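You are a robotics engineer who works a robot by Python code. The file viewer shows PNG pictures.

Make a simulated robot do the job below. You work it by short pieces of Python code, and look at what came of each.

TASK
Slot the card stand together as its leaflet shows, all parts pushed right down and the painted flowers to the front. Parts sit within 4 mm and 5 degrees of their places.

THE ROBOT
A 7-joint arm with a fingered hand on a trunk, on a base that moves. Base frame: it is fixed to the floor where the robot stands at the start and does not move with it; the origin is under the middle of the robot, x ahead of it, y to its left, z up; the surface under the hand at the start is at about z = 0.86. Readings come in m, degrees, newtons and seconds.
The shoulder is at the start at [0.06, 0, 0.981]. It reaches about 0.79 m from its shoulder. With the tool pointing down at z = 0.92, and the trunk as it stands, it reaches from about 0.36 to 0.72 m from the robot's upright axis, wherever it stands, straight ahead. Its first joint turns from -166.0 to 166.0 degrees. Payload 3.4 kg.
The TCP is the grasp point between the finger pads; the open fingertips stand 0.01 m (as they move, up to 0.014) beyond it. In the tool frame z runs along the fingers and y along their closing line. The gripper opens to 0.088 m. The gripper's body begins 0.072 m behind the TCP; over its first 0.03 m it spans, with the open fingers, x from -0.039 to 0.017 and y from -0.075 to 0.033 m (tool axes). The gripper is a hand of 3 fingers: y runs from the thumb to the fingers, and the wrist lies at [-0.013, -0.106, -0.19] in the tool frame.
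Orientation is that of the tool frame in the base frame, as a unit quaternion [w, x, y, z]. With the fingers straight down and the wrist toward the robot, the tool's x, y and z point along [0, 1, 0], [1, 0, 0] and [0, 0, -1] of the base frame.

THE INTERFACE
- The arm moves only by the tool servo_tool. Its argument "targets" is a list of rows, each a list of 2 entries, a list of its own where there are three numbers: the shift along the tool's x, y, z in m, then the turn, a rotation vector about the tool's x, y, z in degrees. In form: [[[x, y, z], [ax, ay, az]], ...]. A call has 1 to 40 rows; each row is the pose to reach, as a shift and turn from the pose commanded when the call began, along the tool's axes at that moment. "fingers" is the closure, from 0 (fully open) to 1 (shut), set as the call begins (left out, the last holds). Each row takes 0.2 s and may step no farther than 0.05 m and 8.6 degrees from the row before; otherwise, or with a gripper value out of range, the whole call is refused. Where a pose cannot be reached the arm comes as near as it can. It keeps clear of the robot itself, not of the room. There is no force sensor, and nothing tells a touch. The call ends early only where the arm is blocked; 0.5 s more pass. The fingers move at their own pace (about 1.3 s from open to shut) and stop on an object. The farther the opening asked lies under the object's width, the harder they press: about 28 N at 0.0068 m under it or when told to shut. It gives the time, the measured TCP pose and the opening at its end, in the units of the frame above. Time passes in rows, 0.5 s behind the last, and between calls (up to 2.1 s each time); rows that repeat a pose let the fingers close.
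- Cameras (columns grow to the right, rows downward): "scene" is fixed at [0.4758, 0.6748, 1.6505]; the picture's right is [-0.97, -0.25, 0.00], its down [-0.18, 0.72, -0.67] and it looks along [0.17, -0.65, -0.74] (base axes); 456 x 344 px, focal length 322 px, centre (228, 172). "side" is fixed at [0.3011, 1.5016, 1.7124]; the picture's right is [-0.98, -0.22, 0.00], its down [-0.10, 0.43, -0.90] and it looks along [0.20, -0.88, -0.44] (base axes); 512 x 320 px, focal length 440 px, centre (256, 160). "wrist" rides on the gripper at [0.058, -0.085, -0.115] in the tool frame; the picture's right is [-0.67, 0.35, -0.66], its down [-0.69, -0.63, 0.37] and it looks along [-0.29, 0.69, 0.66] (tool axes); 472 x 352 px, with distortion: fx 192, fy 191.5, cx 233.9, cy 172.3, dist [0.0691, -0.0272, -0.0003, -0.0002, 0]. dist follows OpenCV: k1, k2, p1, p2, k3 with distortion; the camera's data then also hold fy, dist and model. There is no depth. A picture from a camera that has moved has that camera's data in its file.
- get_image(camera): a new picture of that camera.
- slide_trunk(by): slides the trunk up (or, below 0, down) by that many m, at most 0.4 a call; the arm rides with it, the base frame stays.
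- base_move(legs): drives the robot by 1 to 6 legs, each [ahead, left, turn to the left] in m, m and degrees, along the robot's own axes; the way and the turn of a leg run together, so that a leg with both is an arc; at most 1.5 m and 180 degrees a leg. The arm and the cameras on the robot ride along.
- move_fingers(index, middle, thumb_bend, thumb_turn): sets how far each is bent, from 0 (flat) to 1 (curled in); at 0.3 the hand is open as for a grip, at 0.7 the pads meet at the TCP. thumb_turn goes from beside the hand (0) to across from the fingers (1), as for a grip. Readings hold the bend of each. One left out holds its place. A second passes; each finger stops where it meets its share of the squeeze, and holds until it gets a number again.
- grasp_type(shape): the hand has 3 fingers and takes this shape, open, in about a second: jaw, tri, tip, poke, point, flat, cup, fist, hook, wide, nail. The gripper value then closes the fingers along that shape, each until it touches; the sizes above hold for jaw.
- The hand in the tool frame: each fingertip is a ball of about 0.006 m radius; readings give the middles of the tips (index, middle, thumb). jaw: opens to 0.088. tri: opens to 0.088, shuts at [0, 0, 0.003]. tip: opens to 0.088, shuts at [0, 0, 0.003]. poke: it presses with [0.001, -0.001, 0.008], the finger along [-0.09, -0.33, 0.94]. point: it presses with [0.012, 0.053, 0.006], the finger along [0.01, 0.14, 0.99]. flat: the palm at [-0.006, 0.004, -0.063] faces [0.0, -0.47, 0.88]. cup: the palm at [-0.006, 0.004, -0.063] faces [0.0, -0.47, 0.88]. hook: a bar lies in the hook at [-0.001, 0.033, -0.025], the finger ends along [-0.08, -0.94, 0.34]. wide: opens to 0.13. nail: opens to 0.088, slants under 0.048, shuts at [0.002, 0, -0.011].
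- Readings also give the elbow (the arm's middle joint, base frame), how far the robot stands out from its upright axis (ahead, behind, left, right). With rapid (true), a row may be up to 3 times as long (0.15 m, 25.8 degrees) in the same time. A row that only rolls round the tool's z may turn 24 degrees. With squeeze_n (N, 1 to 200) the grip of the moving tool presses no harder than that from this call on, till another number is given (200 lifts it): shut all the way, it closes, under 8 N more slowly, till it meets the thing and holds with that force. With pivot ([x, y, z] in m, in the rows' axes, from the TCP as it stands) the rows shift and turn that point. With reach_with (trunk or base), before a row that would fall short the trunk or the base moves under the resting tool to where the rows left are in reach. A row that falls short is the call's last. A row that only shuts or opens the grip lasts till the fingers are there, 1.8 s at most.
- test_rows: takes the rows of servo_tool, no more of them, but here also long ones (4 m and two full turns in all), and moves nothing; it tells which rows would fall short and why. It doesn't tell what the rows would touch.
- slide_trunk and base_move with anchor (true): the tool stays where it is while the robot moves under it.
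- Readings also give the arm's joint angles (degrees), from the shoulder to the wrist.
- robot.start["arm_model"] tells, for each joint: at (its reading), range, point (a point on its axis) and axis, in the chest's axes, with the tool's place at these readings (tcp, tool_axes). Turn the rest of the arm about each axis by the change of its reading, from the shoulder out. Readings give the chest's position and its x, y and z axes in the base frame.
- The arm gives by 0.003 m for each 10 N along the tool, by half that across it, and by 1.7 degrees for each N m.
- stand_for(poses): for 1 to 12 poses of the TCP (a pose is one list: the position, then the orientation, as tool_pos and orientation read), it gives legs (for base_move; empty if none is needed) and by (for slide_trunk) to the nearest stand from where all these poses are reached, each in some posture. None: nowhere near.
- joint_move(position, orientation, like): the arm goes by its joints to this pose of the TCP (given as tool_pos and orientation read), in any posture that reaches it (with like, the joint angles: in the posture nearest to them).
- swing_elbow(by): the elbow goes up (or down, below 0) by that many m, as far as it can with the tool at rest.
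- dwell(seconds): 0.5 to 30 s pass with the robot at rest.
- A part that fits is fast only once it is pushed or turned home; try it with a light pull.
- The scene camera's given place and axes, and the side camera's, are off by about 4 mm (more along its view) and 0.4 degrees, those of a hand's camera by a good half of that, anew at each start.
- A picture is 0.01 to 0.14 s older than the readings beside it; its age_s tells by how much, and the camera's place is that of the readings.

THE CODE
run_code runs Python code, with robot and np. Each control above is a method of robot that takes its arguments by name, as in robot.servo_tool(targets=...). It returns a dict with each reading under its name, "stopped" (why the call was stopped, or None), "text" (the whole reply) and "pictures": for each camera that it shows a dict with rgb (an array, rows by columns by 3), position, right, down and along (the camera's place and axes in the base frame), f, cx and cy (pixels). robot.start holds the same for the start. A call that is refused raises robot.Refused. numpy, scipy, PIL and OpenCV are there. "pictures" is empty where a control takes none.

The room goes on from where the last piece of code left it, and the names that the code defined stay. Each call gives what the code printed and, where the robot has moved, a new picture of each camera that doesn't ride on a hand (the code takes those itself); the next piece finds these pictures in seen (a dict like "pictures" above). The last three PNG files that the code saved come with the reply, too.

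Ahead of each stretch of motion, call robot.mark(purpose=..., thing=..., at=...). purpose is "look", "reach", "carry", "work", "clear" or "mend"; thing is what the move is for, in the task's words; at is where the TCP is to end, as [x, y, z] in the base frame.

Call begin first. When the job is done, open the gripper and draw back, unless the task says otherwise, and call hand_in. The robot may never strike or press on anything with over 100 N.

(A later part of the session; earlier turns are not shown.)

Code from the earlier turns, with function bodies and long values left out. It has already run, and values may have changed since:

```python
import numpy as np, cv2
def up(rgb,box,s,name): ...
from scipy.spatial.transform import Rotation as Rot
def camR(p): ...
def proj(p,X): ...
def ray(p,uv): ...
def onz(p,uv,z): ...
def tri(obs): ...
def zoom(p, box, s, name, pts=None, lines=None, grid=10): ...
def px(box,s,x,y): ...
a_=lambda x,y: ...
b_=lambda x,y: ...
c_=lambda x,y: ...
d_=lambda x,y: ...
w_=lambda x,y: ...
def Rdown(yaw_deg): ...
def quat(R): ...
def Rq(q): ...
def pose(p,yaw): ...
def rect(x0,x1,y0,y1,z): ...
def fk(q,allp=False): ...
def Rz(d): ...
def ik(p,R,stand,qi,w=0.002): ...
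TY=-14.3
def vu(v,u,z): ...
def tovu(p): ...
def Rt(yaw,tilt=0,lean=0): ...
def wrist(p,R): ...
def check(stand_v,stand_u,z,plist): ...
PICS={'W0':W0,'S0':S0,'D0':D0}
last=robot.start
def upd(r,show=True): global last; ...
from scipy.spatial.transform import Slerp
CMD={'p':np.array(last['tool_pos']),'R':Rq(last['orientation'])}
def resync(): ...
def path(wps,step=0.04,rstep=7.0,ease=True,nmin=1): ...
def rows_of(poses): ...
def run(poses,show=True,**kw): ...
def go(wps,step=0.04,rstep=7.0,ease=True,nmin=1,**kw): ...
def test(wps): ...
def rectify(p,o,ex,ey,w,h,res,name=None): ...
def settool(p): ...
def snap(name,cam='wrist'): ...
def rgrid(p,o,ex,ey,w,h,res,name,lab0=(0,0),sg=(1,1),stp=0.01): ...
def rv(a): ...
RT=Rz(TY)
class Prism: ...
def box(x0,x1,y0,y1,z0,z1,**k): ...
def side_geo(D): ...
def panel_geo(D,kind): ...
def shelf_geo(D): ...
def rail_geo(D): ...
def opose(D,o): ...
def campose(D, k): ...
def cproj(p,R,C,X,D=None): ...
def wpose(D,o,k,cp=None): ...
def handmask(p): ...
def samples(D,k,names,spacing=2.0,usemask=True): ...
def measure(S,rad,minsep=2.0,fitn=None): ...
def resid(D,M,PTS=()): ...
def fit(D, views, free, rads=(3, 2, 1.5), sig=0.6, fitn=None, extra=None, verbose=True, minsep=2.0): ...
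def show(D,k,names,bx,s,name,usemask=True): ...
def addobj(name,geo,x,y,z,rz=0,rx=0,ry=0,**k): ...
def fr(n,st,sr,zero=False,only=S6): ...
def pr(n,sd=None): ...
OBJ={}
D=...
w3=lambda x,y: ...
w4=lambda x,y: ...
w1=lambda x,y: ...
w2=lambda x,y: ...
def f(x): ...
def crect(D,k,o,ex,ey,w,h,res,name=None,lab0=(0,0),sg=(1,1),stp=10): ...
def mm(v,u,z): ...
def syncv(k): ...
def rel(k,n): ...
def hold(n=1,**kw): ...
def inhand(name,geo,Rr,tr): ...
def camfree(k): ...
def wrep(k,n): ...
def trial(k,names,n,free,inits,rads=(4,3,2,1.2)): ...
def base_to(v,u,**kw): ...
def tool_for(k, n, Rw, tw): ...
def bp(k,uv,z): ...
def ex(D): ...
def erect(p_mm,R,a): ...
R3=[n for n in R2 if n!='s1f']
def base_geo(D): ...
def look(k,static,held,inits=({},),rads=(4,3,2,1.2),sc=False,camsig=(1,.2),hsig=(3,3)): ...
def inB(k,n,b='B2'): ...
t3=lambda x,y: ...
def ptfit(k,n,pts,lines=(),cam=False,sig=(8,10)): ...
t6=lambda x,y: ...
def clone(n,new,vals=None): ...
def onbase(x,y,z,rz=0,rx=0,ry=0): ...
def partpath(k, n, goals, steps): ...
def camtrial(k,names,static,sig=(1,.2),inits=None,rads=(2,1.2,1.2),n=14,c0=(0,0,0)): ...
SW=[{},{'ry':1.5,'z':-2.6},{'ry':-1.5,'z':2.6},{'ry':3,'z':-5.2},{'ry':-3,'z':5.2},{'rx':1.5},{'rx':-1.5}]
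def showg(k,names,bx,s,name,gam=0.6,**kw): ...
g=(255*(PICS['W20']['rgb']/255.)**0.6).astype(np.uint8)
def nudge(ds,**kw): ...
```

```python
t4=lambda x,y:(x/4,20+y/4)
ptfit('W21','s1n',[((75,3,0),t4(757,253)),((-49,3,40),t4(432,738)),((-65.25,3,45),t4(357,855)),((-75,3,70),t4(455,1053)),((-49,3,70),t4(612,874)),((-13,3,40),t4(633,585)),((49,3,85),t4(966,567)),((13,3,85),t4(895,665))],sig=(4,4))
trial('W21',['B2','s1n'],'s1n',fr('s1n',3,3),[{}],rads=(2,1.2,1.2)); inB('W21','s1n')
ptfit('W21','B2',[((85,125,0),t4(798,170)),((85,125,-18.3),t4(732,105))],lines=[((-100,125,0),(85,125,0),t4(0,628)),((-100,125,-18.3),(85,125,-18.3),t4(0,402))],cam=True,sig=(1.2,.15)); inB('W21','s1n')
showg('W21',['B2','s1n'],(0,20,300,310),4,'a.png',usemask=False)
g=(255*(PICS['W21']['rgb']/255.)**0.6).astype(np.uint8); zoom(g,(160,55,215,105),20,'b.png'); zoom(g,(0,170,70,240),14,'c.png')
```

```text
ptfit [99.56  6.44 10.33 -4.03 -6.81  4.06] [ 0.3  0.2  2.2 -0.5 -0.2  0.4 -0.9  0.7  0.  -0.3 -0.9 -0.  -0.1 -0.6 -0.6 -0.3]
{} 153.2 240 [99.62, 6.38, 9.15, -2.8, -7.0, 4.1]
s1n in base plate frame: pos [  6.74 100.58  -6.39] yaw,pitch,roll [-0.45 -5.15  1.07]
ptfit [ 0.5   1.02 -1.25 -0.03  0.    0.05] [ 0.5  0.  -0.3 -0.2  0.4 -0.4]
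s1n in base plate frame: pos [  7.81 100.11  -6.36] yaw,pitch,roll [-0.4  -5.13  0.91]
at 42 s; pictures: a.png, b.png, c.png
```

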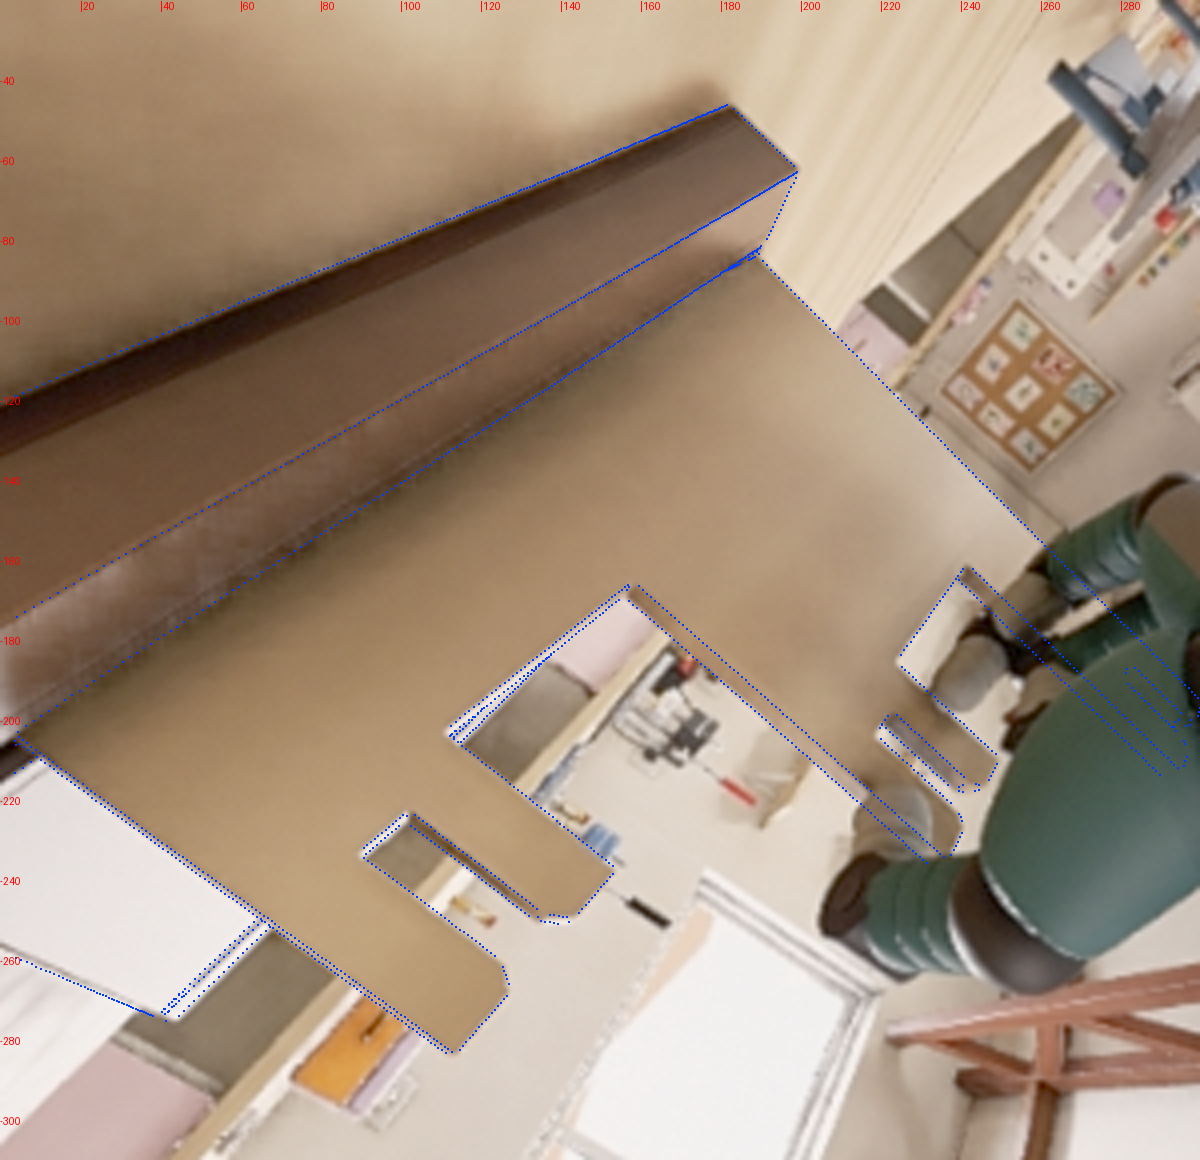

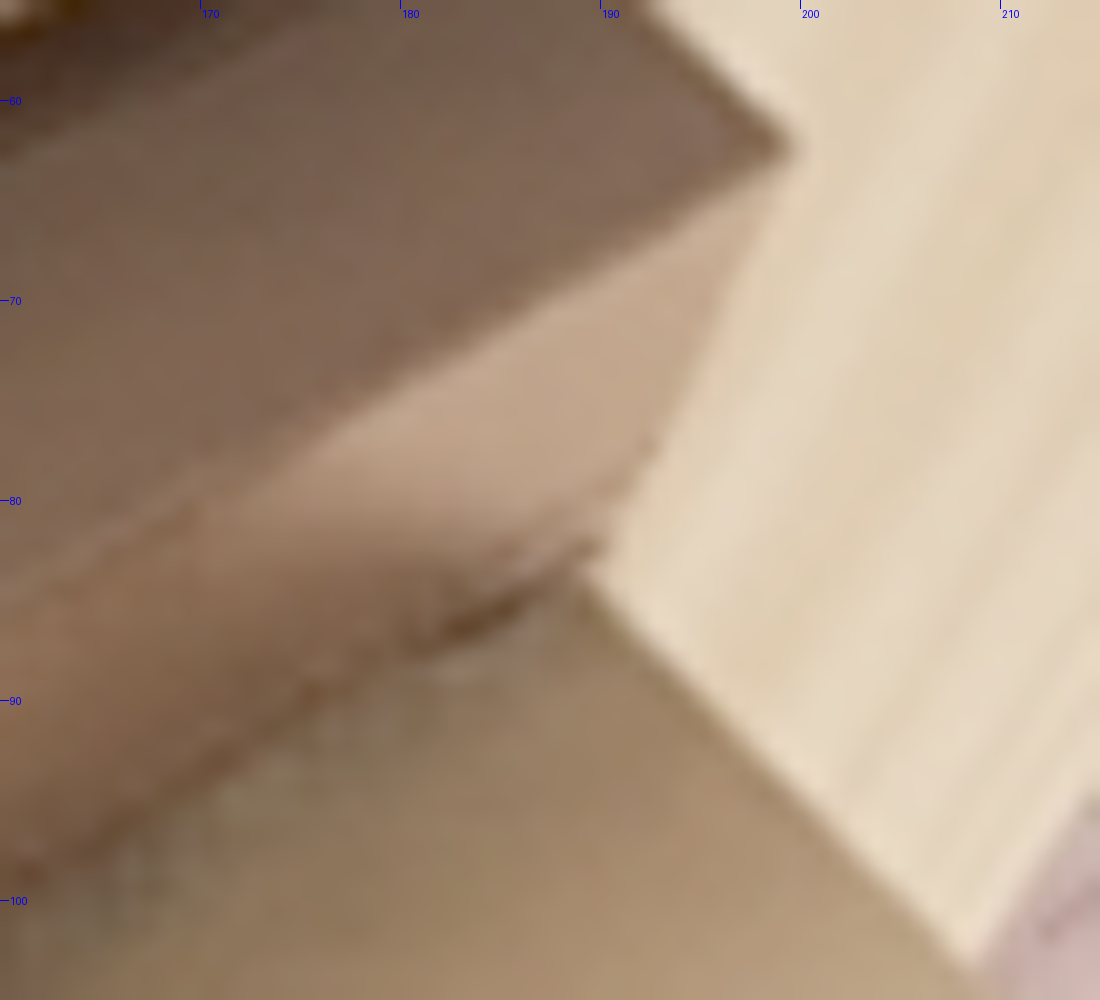

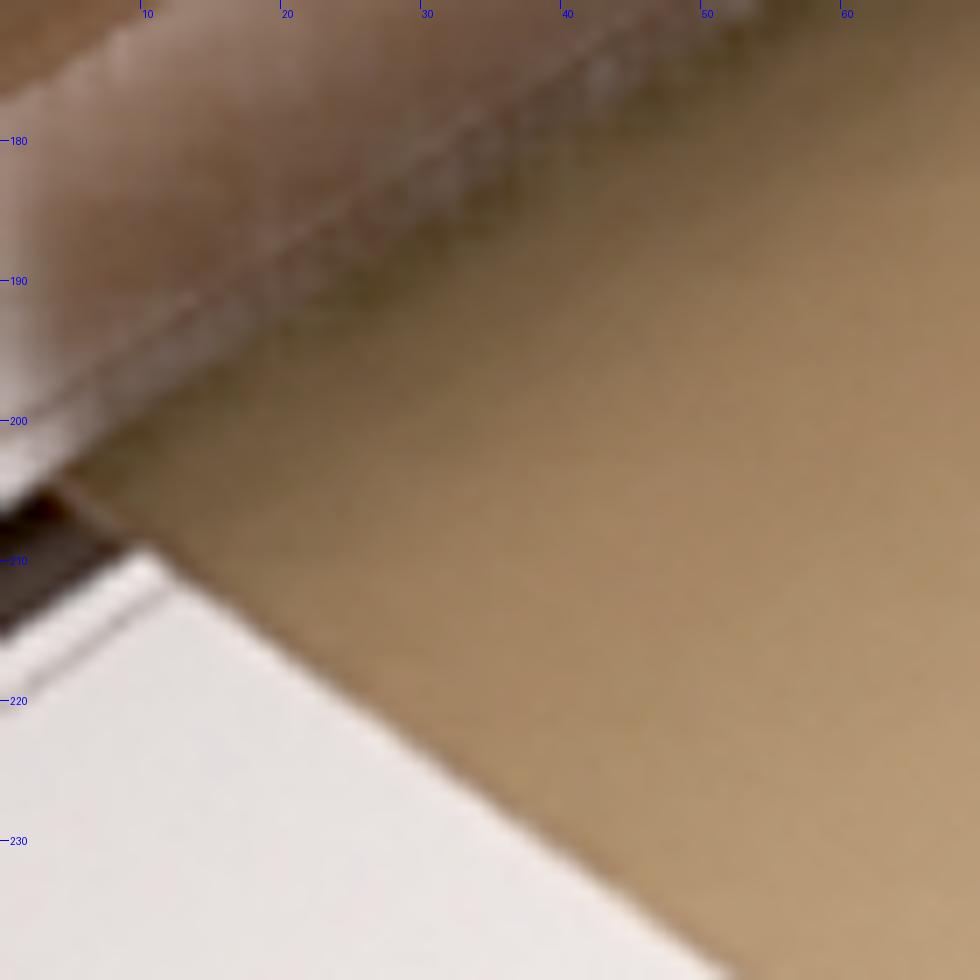

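```python
nudge([(0,0,2),(-1.0,0,3.8),(-3.5,0,4.0),(-5,0,4.0)])
look('W22',['B2'],'s1n',[{}]+[{'rz':-a,'y':-1.75*a} for a in (0.8,1.6,2.4,3.2,4,4.8)],rads=(3,2,1.2)); inB('W22','s1n')
showg('W22',['B2','s1n'],(0,20,300,310),4,'a.png',usemask=False)
```

```text
t 43.4 stop None pos [ 0.6177 -0.1738  0.9745] vu [ 0.6415 -0.0158  0.9745] q [0.405, 0.599, 0.458, -0.517] open 0.0216 
  joints [-65.1, 91.4, -76.4, 88.6, -11.3, 29.5, 22.8] robot [0.0563, 0.0279, -14.5] chest [0.0551, 0.0279, 1.1009] 
  tips [[0.0019, 0.0166, -0.0114], [-0.0071, -0.0025, -0.0477], [0.0, -0.0176, -0.0116]] bend [0.71, 0.99, 0.5, 1.0]
  rows 4 err vu mm [ 2.7 -1.8  0.9] rot(tool) [0.13 0.14 0.19]
{} 125.7 229 [98.78, 3.37, 12.77, -4.07, -7.46, 0.72]
{'rz': -0.8, 'y': -1.4000000000000001} 146.9 253 [99.18, 1.92, 10.62, -2.93, -7.85, 1.1]
{'rz': -1.6, 'y': -2.8000000000000003} 145.8 253 [99.19, 1.92, 10.62, -2.93, -7.86, 1.1]
{'rz': -2.4, 'y': -4.2} 143.4 248 [99.36, 1.76, 10.38, -2.87, -7.72, 1.0]
{'rz': -3.2, 'y': -5.6000000000000005} 143.5 248 [99.37, 1.75, 10.37, -2.86, -7.71, 1.0]
{'rz': -4, 'y': -7.0} 143.3 244 [99.38, 1.74, 10.34, -2.85, -7.71, 0.99]
{'rz': -4.8, 'y': -8.4} 122.1 226 [99.86, 0.84, 9.0, -2.22, -7.67, 0.98]
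cam W22 144 328 [ 0.83  2.93 -0.7   0.05 -0.06 -0.34] [135, 117, 106, 101, 100]
tool [641.4077 -14.1689 974.6395] cmd [638.7479 -14.086  973.6476]
s1n in W22 pos [644.07 -11.39 874.95] yaw,pitch,roll [ 2.07 -1.79 -0.12]
s1n in base plate frame: pos [ -1.09 100.22  -1.87] yaw,pitch,roll [-0.15 -1.79 -0.12]
at 43 s; pictures: scene, side, a.png
```

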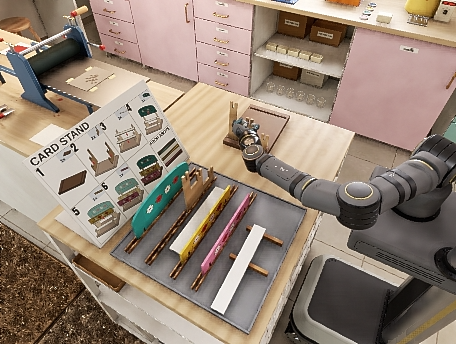

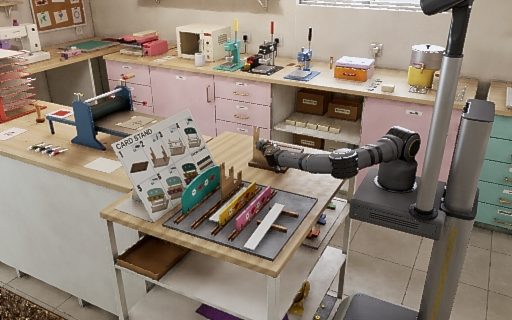

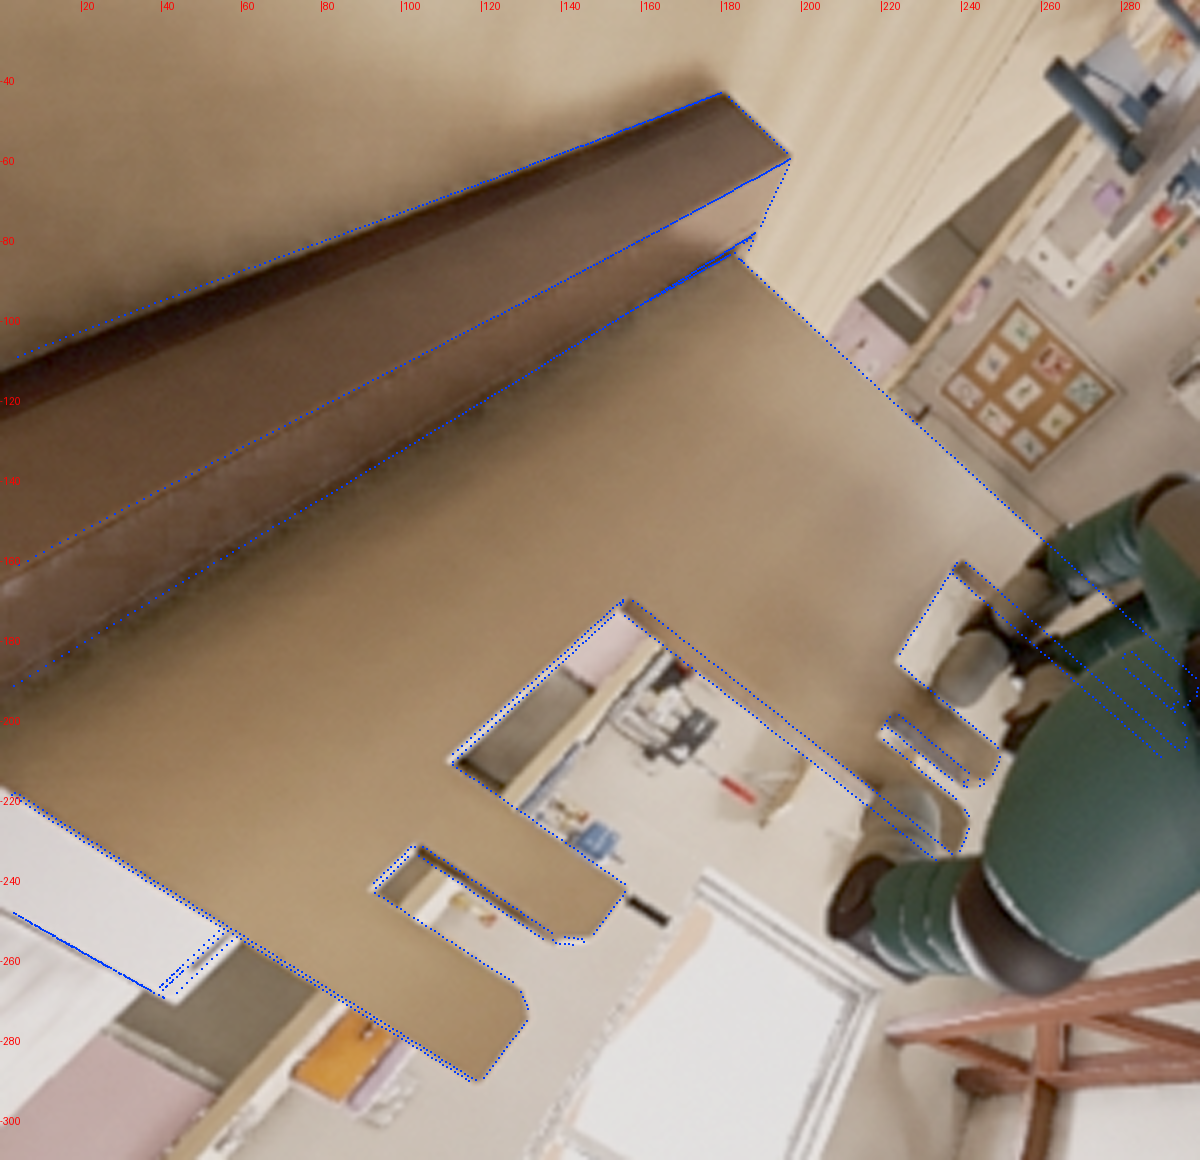

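```python
nudge([(0.5,0,-1.5),(1.5,0,-3.5),(3,0,-5.5),(4.5,0,-7.5)])
look('W23',['B2'],'s1n',[{}]+[{'rz':-a,'y':-1.75*a} for a in (-1.6,-0.8,0.8,1.6,2.4)],rads=(3,2,1.2)); inB('W23','s1n')
showg('W23',['B2','s1n'],(0,20,300,310),4,'a.png',usemask=False)
```

```text
t 44.5 stop None pos [ 0.62   -0.174   0.9674] vu [ 0.6438 -0.0155  0.9674] q [0.405, 0.599, 0.458, -0.517] open 0.0216 
  joints [-64.3, 92.5, -75.9, 87.0, -11.1, 30.1, 23.5] robot [0.0563, 0.0279, -14.5] chest [0.055, 0.0279, 1.1009] 
  tips [[0.0019, 0.0166, -0.0114], [-0.0071, -0.0025, -0.0477], [0.0002, -0.0191, -0.0112]] bend [0.71, 0.99, 0.5, 1.0]
  rows 4 err vu mm [ 0.5 -1.6  1.3] rot(tool) [0.13 0.14 0.19]
{} 136.5 208 [98.21, 0.93, 13.2, -4.38, -7.54, -0.71]
{'rz': 1.6, 'y': 2.8000000000000003} 126.9 198 [98.67, 1.54, 13.46, -4.14, -8.17, 0.01]
{'rz': 0.8, 'y': 1.4000000000000001} 127.4 199 [98.61, 1.45, 13.42, -4.18, -8.09, -0.09]
{'rz': -0.8, 'y': -1.4000000000000001} 147.5 248 [99.18, -0.95, 10.12, -3.02, -7.38, -0.6]
{'rz': -1.6, 'y': -2.8000000000000003} 147.1 248 [99.18, -0.96, 10.12, -3.03, -7.38, -0.6]
{'rz': -2.4, 'y': -4.2} 146.4 247 [99.19, -0.97, 10.1, -3.02, -7.37, -0.6]
cam W23 203 342 [-0.17  1.29 -0.69 -0.04  0.12 -0.01] [201, 200, 200, 198, 198]
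tool [643.7784 -14.7509 965.9152] cmd [643.2446 -13.9115 966.1476]
s1n in W23 pos [644.08 -10.92 866.29] yaw,pitch,roll [ 2.1  -0.41  0.63]
s1n in base plate frame: pos [ -1.06 100.69 -10.52] yaw,pitch,roll [-0.13 -0.41  0.63]
at 45 s; pictures: scene, side, a.png
```

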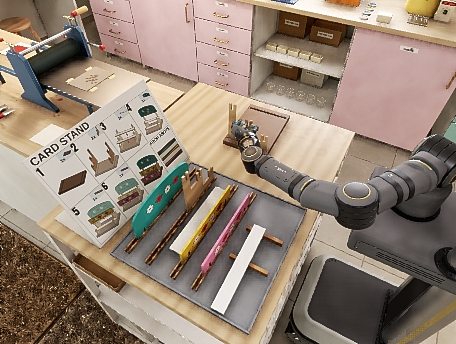

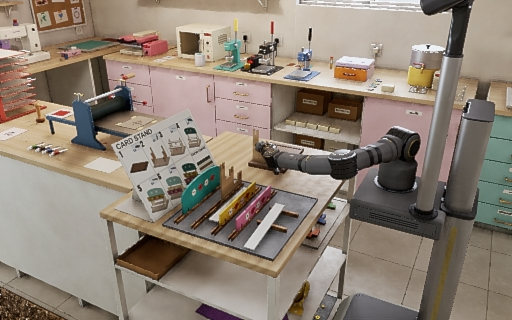

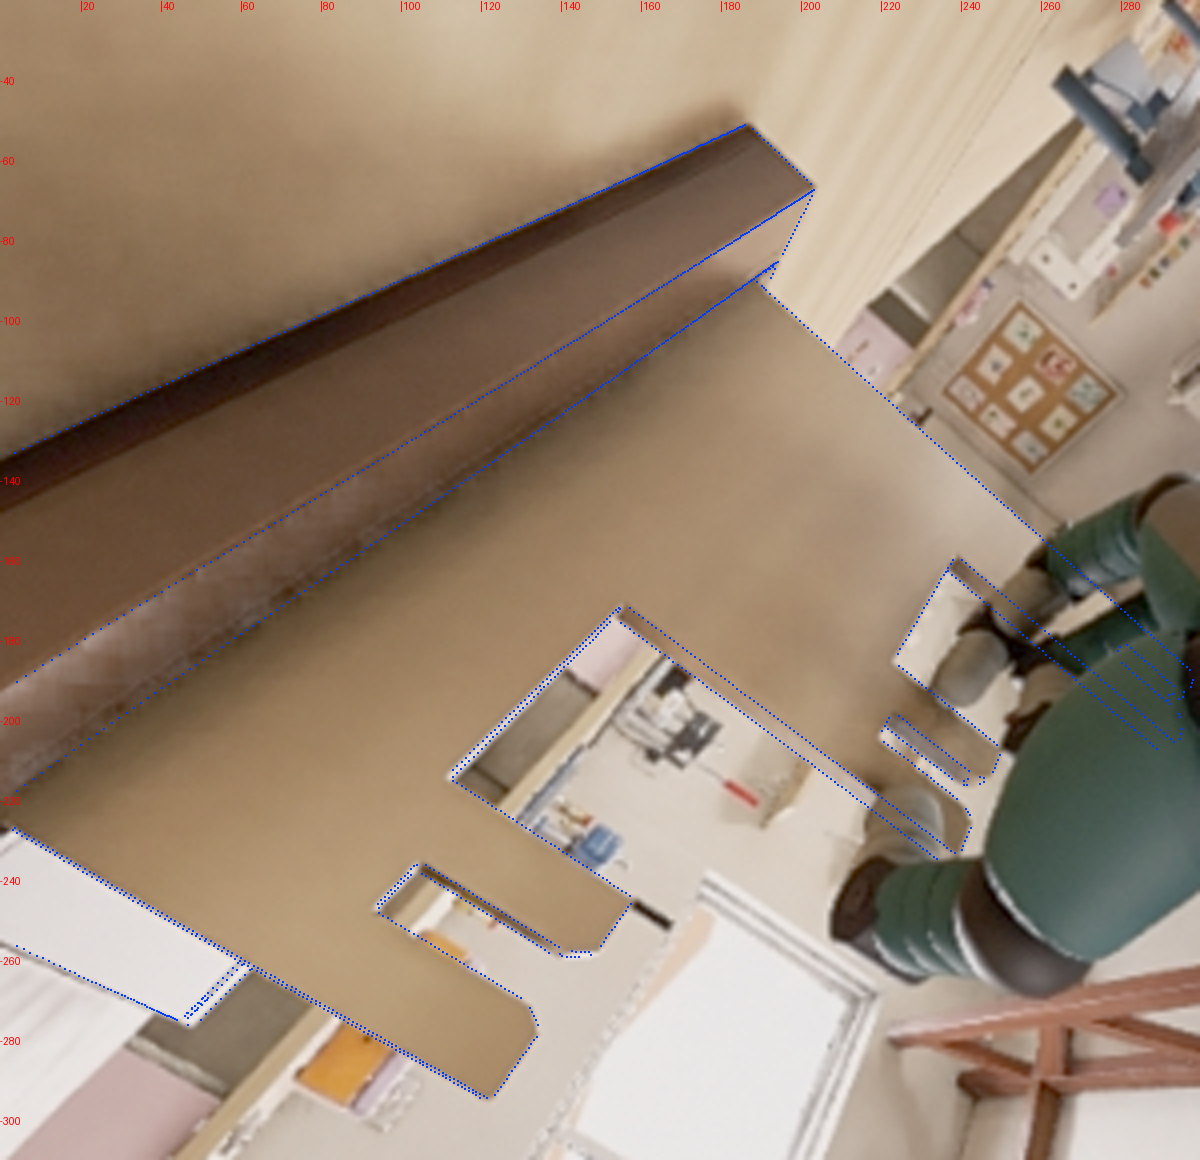

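```python
robot.mark(purpose='work',thing='first side piece, pushed down in its groove',at=[float(x) for x in CMD['p']-[0,0,0.005]])
nudge([(0.5,0,-2.5),(1,0,-4.5),(1,0,-6.5)])
look('W24',['B2'],'s1n',[{}]+[{'x':-a} for a in (0.7,1.4,2.1,2.8)],rads=(3,2,1.2)); inB('W24','s1n')
showg('W24',['B2','s1n'],(0,20,300,310),4,'a.png',usemask=False)
```

```text
t 45.5 stop None pos [ 0.6208 -0.1746  0.9616] vu [ 0.6447 -0.0159  0.9616] q [0.406, 0.599, 0.458, -0.516] open 0.0216 
  joints [-63.9, 93.2, -75.7, 86.2, -11.0, 30.4, 24.0] robot [0.0563, 0.0279, -14.5] chest [0.0546, 0.0281, 1.101] 
  tips [[0.0019, 0.0166, -0.0114], [-0.0071, -0.0025, -0.0477], [0.0002, -0.0191, -0.0112]] bend [0.71, 0.99, 0.5, 1.0]
  rows 3 err vu mm [ 0.4 -2.   2. ] rot(tool) [0.   0.15 0.29]
{} 135.4 240 [97.83, -1.43, 10.43, -3.1, -7.27, -1.05]
{'x': -0.7} 135.6 240 [97.82, -1.43, 10.43, -3.11, -7.28, -1.05]
{'x': -1.4} 135.6 240 [97.82, -1.43, 10.44, -3.11, -7.28, -1.05]
{'x': -2.1} 135.6 240 [97.82, -1.43, 10.44, -3.11, -7.28, -1.05]
{'x': -2.8} 135.6 240 [97.82, -1.42, 10.45, -3.11, -7.28, -1.05]
cam W24 219 368 [ 0.75  2.02 -0.14  0.14  0.13 -0.06] [216, 216, 216, 216, 214]
tool [645.7888 -13.8275 961.2103] cmd [644.2438 -13.8727 959.6476]
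s1n in W24 pos [645.49 -10.52 862.88] yaw,pitch,roll [2.01 0.1  0.71]
s1n in base plate frame: pos [  0.37 101.03 -13.93] yaw,pitch,roll [-0.21  0.1   0.71]
at 45 s; pictures: scene, side, a.png
```

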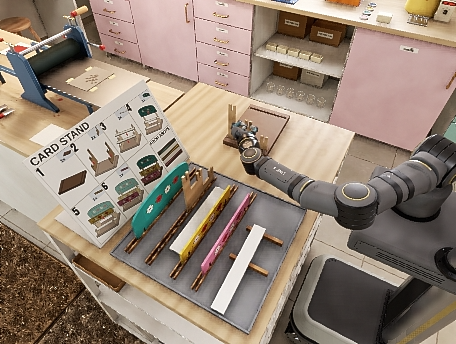

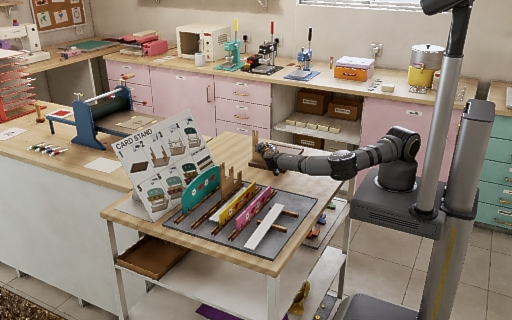

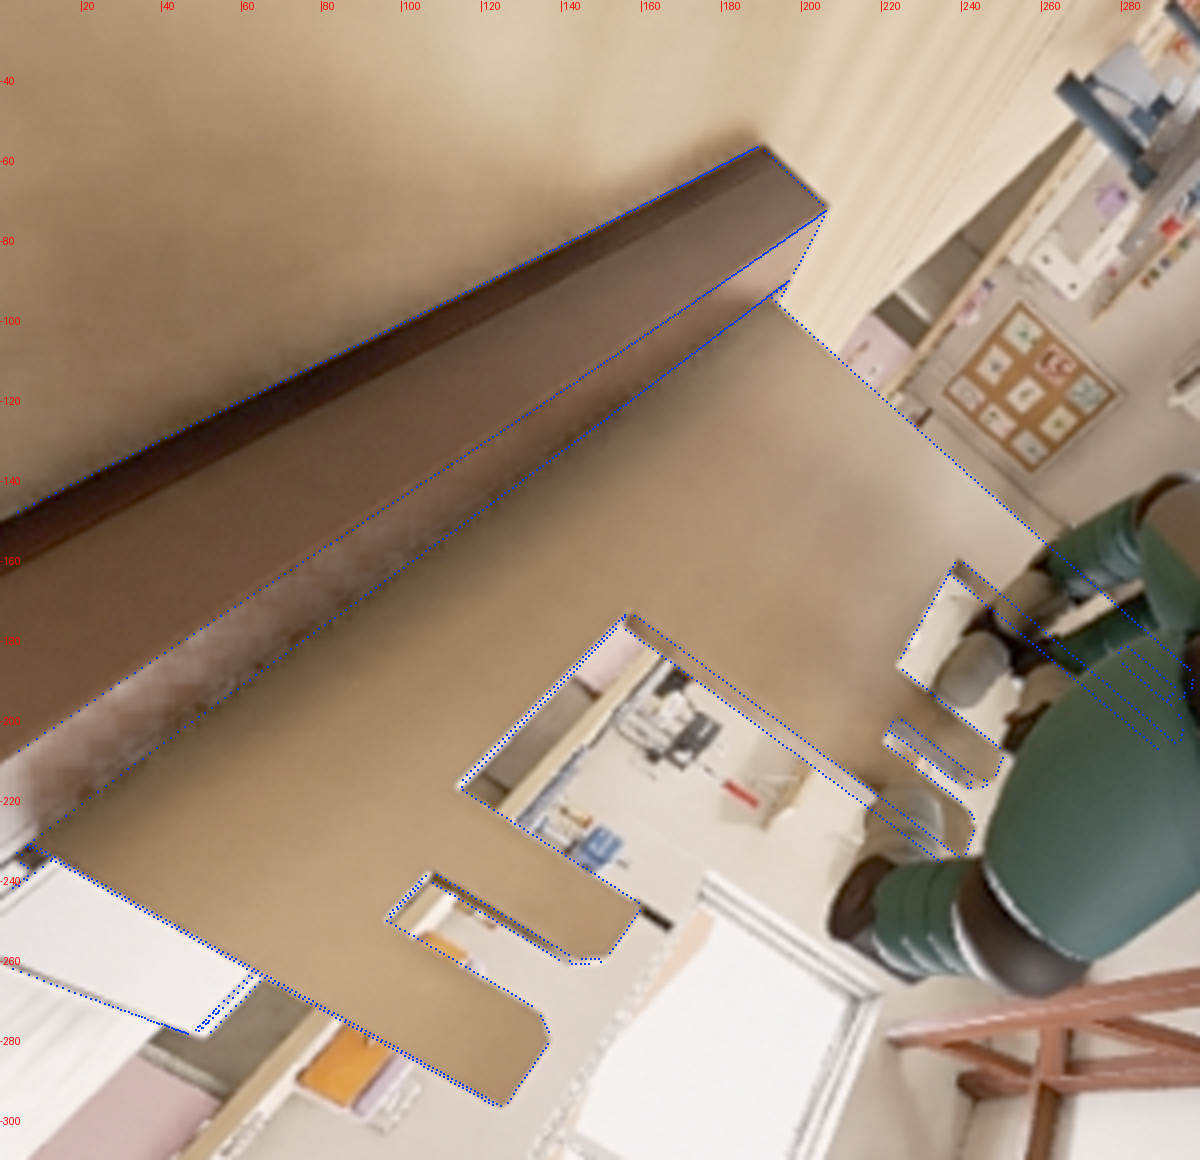

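```python
nudge([(0,0,3),(0,0,6)])
look('W25',['B2'],'s1n',[{}]+[{'x':a} for a in (0.7,1.4,2.1,2.8,3.5)],rads=(3,2,1.2)); inB('W25','s1n')
showg('W25',['B2','s1n'],(0,20,300,310),4,'a.png',usemask=False)
```

```text
t 46.2 stop None pos [ 0.6225 -0.1745  0.966 ] vu [ 0.6463 -0.0153  0.966 ] q [0.405, 0.598, 0.459, -0.517] open 0.0217 
  joints [-64.0, 92.5, -75.8, 86.5, -11.1, 30.3, 23.5] robot [0.0563, 0.0279, -14.5] chest [0.055, 0.0279, 1.1009] 
  tips [[0.0019, 0.0166, -0.0114], [-0.0071, -0.0025, -0.0477], [0.001, -0.0176, -0.0116]] bend [0.71, 0.99, 0.5, 1.0]
  rows 2 err vu mm [ 2.1 -1.5  0.4] rot(tool) [0.02 0.12 0.06]
{} 142.0 235 [98.02, -1.3, 10.99, -2.98, -7.57, -1.0]
{'x': 0.7} 143.0 236 [98.02, -1.3, 10.98, -2.97, -7.57, -1.0]
{'x': 1.4} 143.0 236 [98.02, -1.3, 10.97, -2.97, -7.57, -1.0]
{'x': 2.1} 143.0 236 [98.03, -1.31, 10.97, -2.97, -7.57, -1.0]
{'x': 2.8} 142.7 235 [98.03, -1.31, 10.97, -2.97, -7.57, -1.0]
{'x': 3.5} 130.6 229 [98.06, -1.3, 10.97, -2.97, -7.6, -0.97]
cam W25 203 356 [-0.27  1.45 -0.34 -0.01  0.15  0.  ] [203, 203, 203, 202, 201]
tool [645.1727 -13.8628 964.7181] cmd [644.2438 -13.8727 965.6476]
s1n in W25 pos [644.99 -10.96 866.11] yaw,pitch,roll [2.09 0.07 0.48]
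s1n in base plate frame: pos [ -0.15 100.61 -10.7 ] yaw,pitch,roll [-0.14  0.07  0.48]
at 46 s; pictures: scene, side, a.png
```

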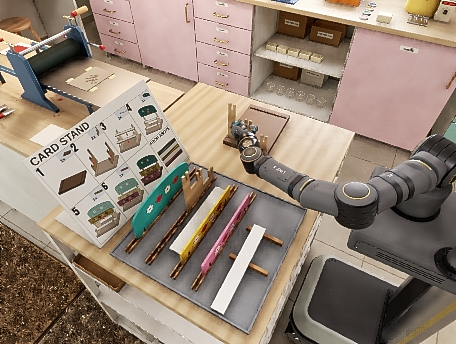

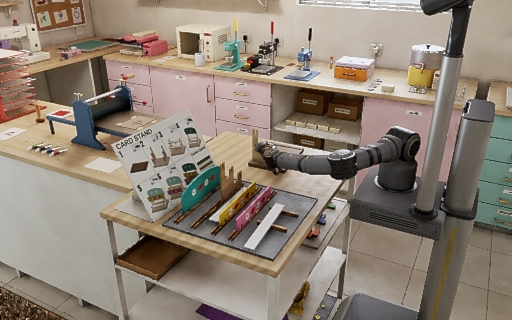

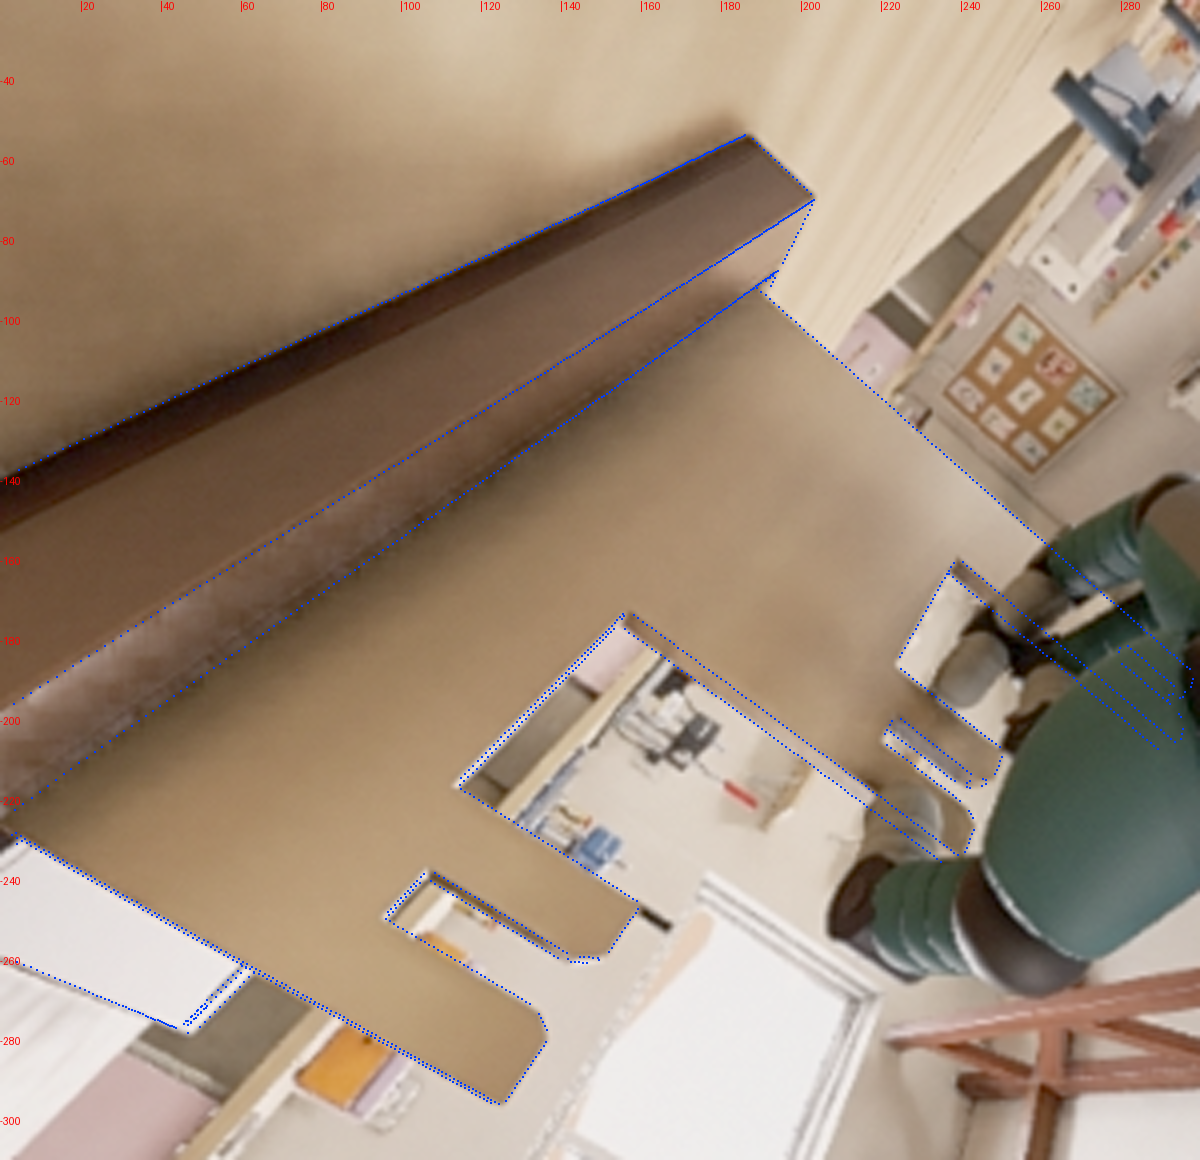

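```python
nudge([(0,0,-3),(0,0,-5.5),(0,0,-7)])
robot.mark(purpose='clear',thing='first side piece',at=[float(x) for x in mm(640,25,1010)])
nudge([(0,0,2.5),(0,0,2.5)],fingers=0.52)
snap('W26')
nudge([(0,4,3),(-2,16,14),(-4,30,30),(-5,40,45)])
addobj('sL','side',0,100,-14,parent='B2')
R4=R3+['sL']
look('W27',['B2','sL'],None,sc=True)
sd=fit(D,{'W27':['B2','sL']},{**fr('W27',1,.2,True),**fr('sL',1.5,1)},rads=(3,2,1.2)); pr('W27'); pr('sL',sd)
showg('W27',['B2','sL'],(0,0,400,352),3,'a.png',usemask=False)
```

```text
t 47.3 stop None pos [ 0.622  -0.1738  0.9604] vu [ 0.6457 -0.0148  0.9604] q [0.405, 0.599, 0.458, -0.517] open 0.0217 
  joints [-63.8, 93.4, -75.6, 86.0, -10.9, 30.5, 24.1] robot [0.0563, 0.0279, -14.5] chest [0.0548, 0.028, 1.1009] 
  tips [[0.0019, 0.0166, -0.0114], [-0.0071, -0.0025, -0.0477], [0.0012, -0.0187, -0.0124]] bend [0.71, 0.99, 0.5, 1.0]
  rows 3 err vu mm [ 1.4 -0.9  1.8] rot(tool) [0.13 0.14 0.19]
t 48.3 stop None pos [ 0.6207 -0.175   0.9615] vu [ 0.6447 -0.0163  0.9615] q [0.405, 0.599, 0.458, -0.517] open 0.0381 
  joints [-64.0, 93.1, -75.7, 86.4, -11.0, 30.3, 24.0] robot [0.0563, 0.0279, -14.5] chest [0.055, 0.0279, 1.1009] 
  tips [[0.0011, 0.0252, -0.0107], [-0.0067, -0.0029, -0.0428], [0.0003, -0.0261, -0.0107]] bend [0.6, 0.96, 0.4, 1.0]
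  rows 2 err vu mm [ 0.4 -2.4  0.4] rot(tool) [0.13 0.14 0.19]
t 49.6 stop None pos [ 0.6266 -0.1356  1.0073] vu [0.6407 0.0234 1.0073] q [0.405, 0.598, 0.459, -0.517] open 0.0426 
  joints [-68.3, 86.2, -76.9, 86.6, -12.5, 35.5, 19.0] robot [0.0563, 0.0279, -14.5] chest [0.0549, 0.028, 1.1009] 
  tips [[0.0011, 0.0271, -0.0105], [-0.007, -0.0031, -0.0404], [0.0006, -0.0274, -0.0118]] bend [0.58, 0.93, 0.38, 1.0]
  rows 4 err vu mm [ 3.  -2.5  1.2] rot(tool) [0.02 0.12 0.06]
cam W27 365 667 [ 0.58  1.9  -0.96 -0.07  0.22 -0.13] [365, 365, 267, 266, 266]
tool [ 639.3852   24.4064 1005.8611] cmd [ 637.6961   25.9033 1006.1476]
n 669 med|r| 0.155
W27 x=0.23 y=1.92 z=-1.40 rx=-0.08 ry=0.12 rz=0.05
sL x=-0.36(0.33) y=100.50(0.43) z=-14.30(0.20) rx=-0.06(0.22) ry=-0.03(0.14) rz=-0.26(0.18)
at 50 s; pictures: scene, side, a.png
```

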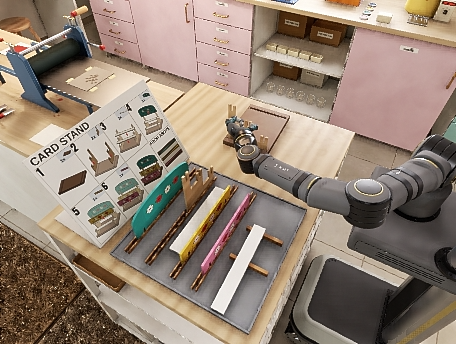

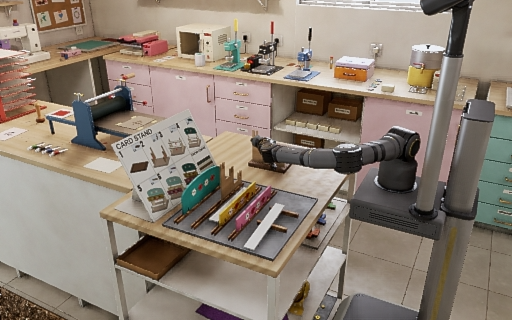

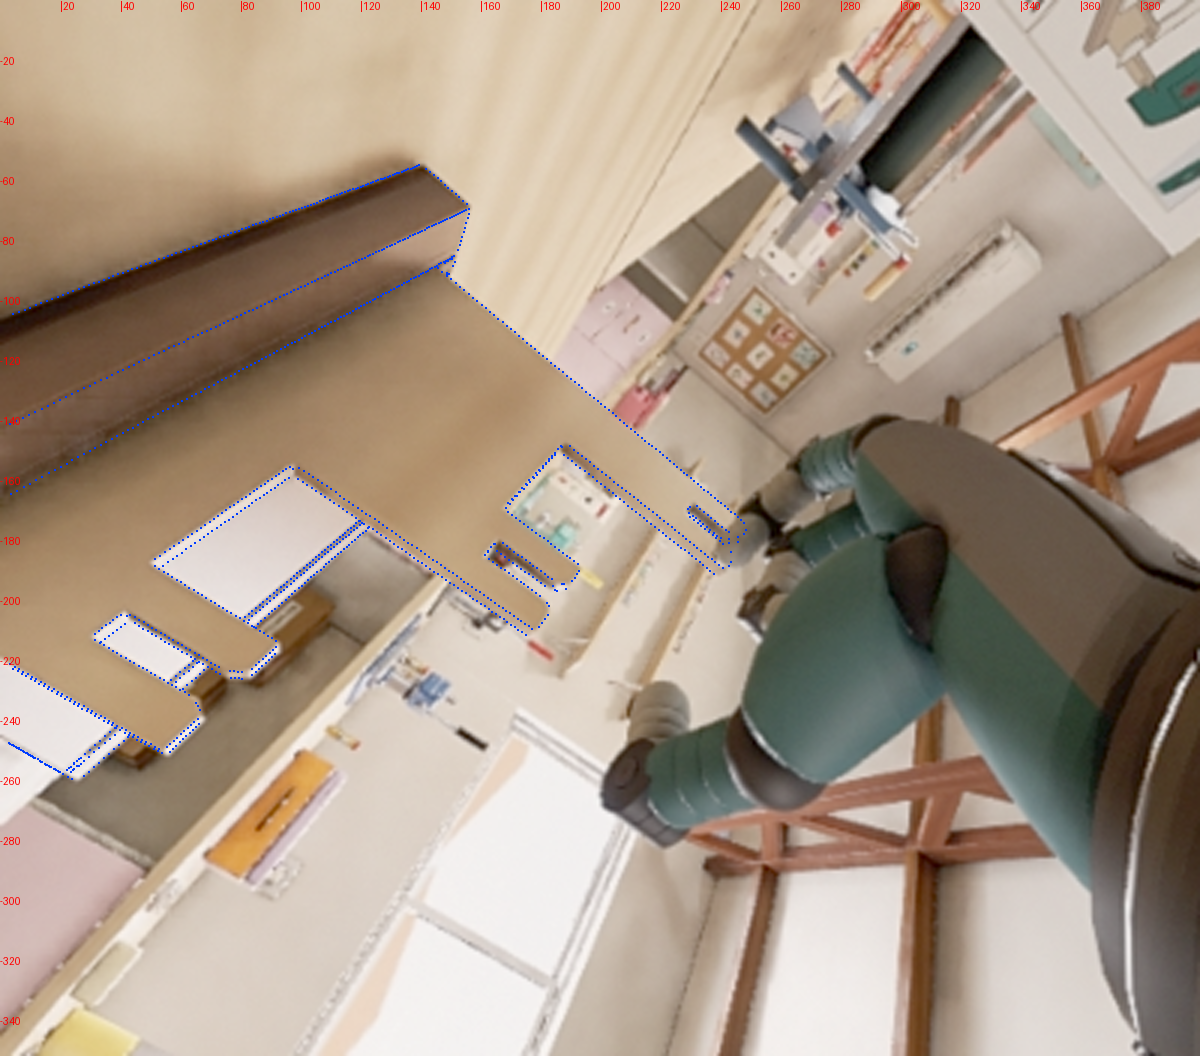

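```python
syncv('W27')
R2g=Rt(TY,12); G2=mm(667.6,276,936)
robot.mark(purpose='reach',thing='second side piece',at=[float(x) for x in G2])
r=upd(robot.grasp_type(shape='jaw'))
Rm=Slerp([0,1],Rot.from_matrix([CMD['R'],R2g]))([0.35,0.8]).as_matrix()
wps=[(mm(632,90,1065),Rm[0]),(mm(650,215,1060),Rm[1]),(G2-R2g[:,2]*0.075,R2g)]
test(wps)
go(wps,fingers=0.55,rstep=8); print(last['elbow'])
ST=[n for n in R4]
look('W28',ST,None)
sd=fit(D,{'W28':ST},{**fr('W28',1,.2,True),**fr('s2',.5,.3)},rads=(2,1.2)); pr('s2',sd); print(campose(D,'W28')[3])
show(D,'W28',ST,(0,0,400,352),3,'a.png')
```

```text
t 50.5 stop None pos [ 0.6267 -0.1357  1.007 ] vu [0.6408 0.0233 1.007 ] q [0.405, 0.599, 0.458, -0.517] open 0.0807 
  joints [-68.2, 86.3, -76.9, 86.5, -12.5, 35.5, 19.1] robot [0.0563, 0.0279, -14.5] chest [0.055, 0.028, 1.1009] 
  tips [[0.0048, 0.0493, 0.0021], [-0.0087, 0.0453, 0.0038], [0.0014, -0.0494, 0.0019]] bend [0.3, 0.35, 0.35, 0.98]
every row is in reach
fingertips at the last pose, as now bent (base frame): [[0.759, 0.081, 1.009], [0.755, 0.067, 1.004], [0.662, 0.101, 1.009]]
t 53.9 stop None pos [0.711  0.0859 1.0115] vu [0.6678 0.2589 1.0115] q [-0.063, 0.786, 0.61, 0.078] open 0.0398 
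  joints [-43.6, 42.8, -35.9, 75.3, 35.3, 32.1, 3.3] robot [0.0563, 0.0279, -14.5] chest [0.055, 0.0279, 1.1009] 
  tips [[0.0051, 0.0259, 0.0032], [-0.0096, 0.0266, 0.0028], [-0.0002, -0.0266, 0.0019]] bend [0.52, 0.52, 0.52, 1.0]
  rows 13 err vu mm [ 0.2 -1.6  2.1] rot(tool) [ 0.21 -0.49  0.09]
[0.2923, 0.0909, 1.2706]
cam W28 1484 2111 [-0.26 -0.97  0.29  0.01 -0.18  0.02] [1483, 1483, 1483, 1483, 1483]
tool [ 667.434   257.6174 1010.7749] cmd [ 667.6     260.4066 1009.3611]
n 2175 med|r| 0.13
s2 x=667.12(0.18) y=266.13(0.20) z=864.36(0.26) rx=-0.08(0.10) ry=-0.04(0.14) rz=90.02(0.10)
[ 667.5317  257.5114 1010.8025]
at 54 s; pictures: scene, side, a.png
```

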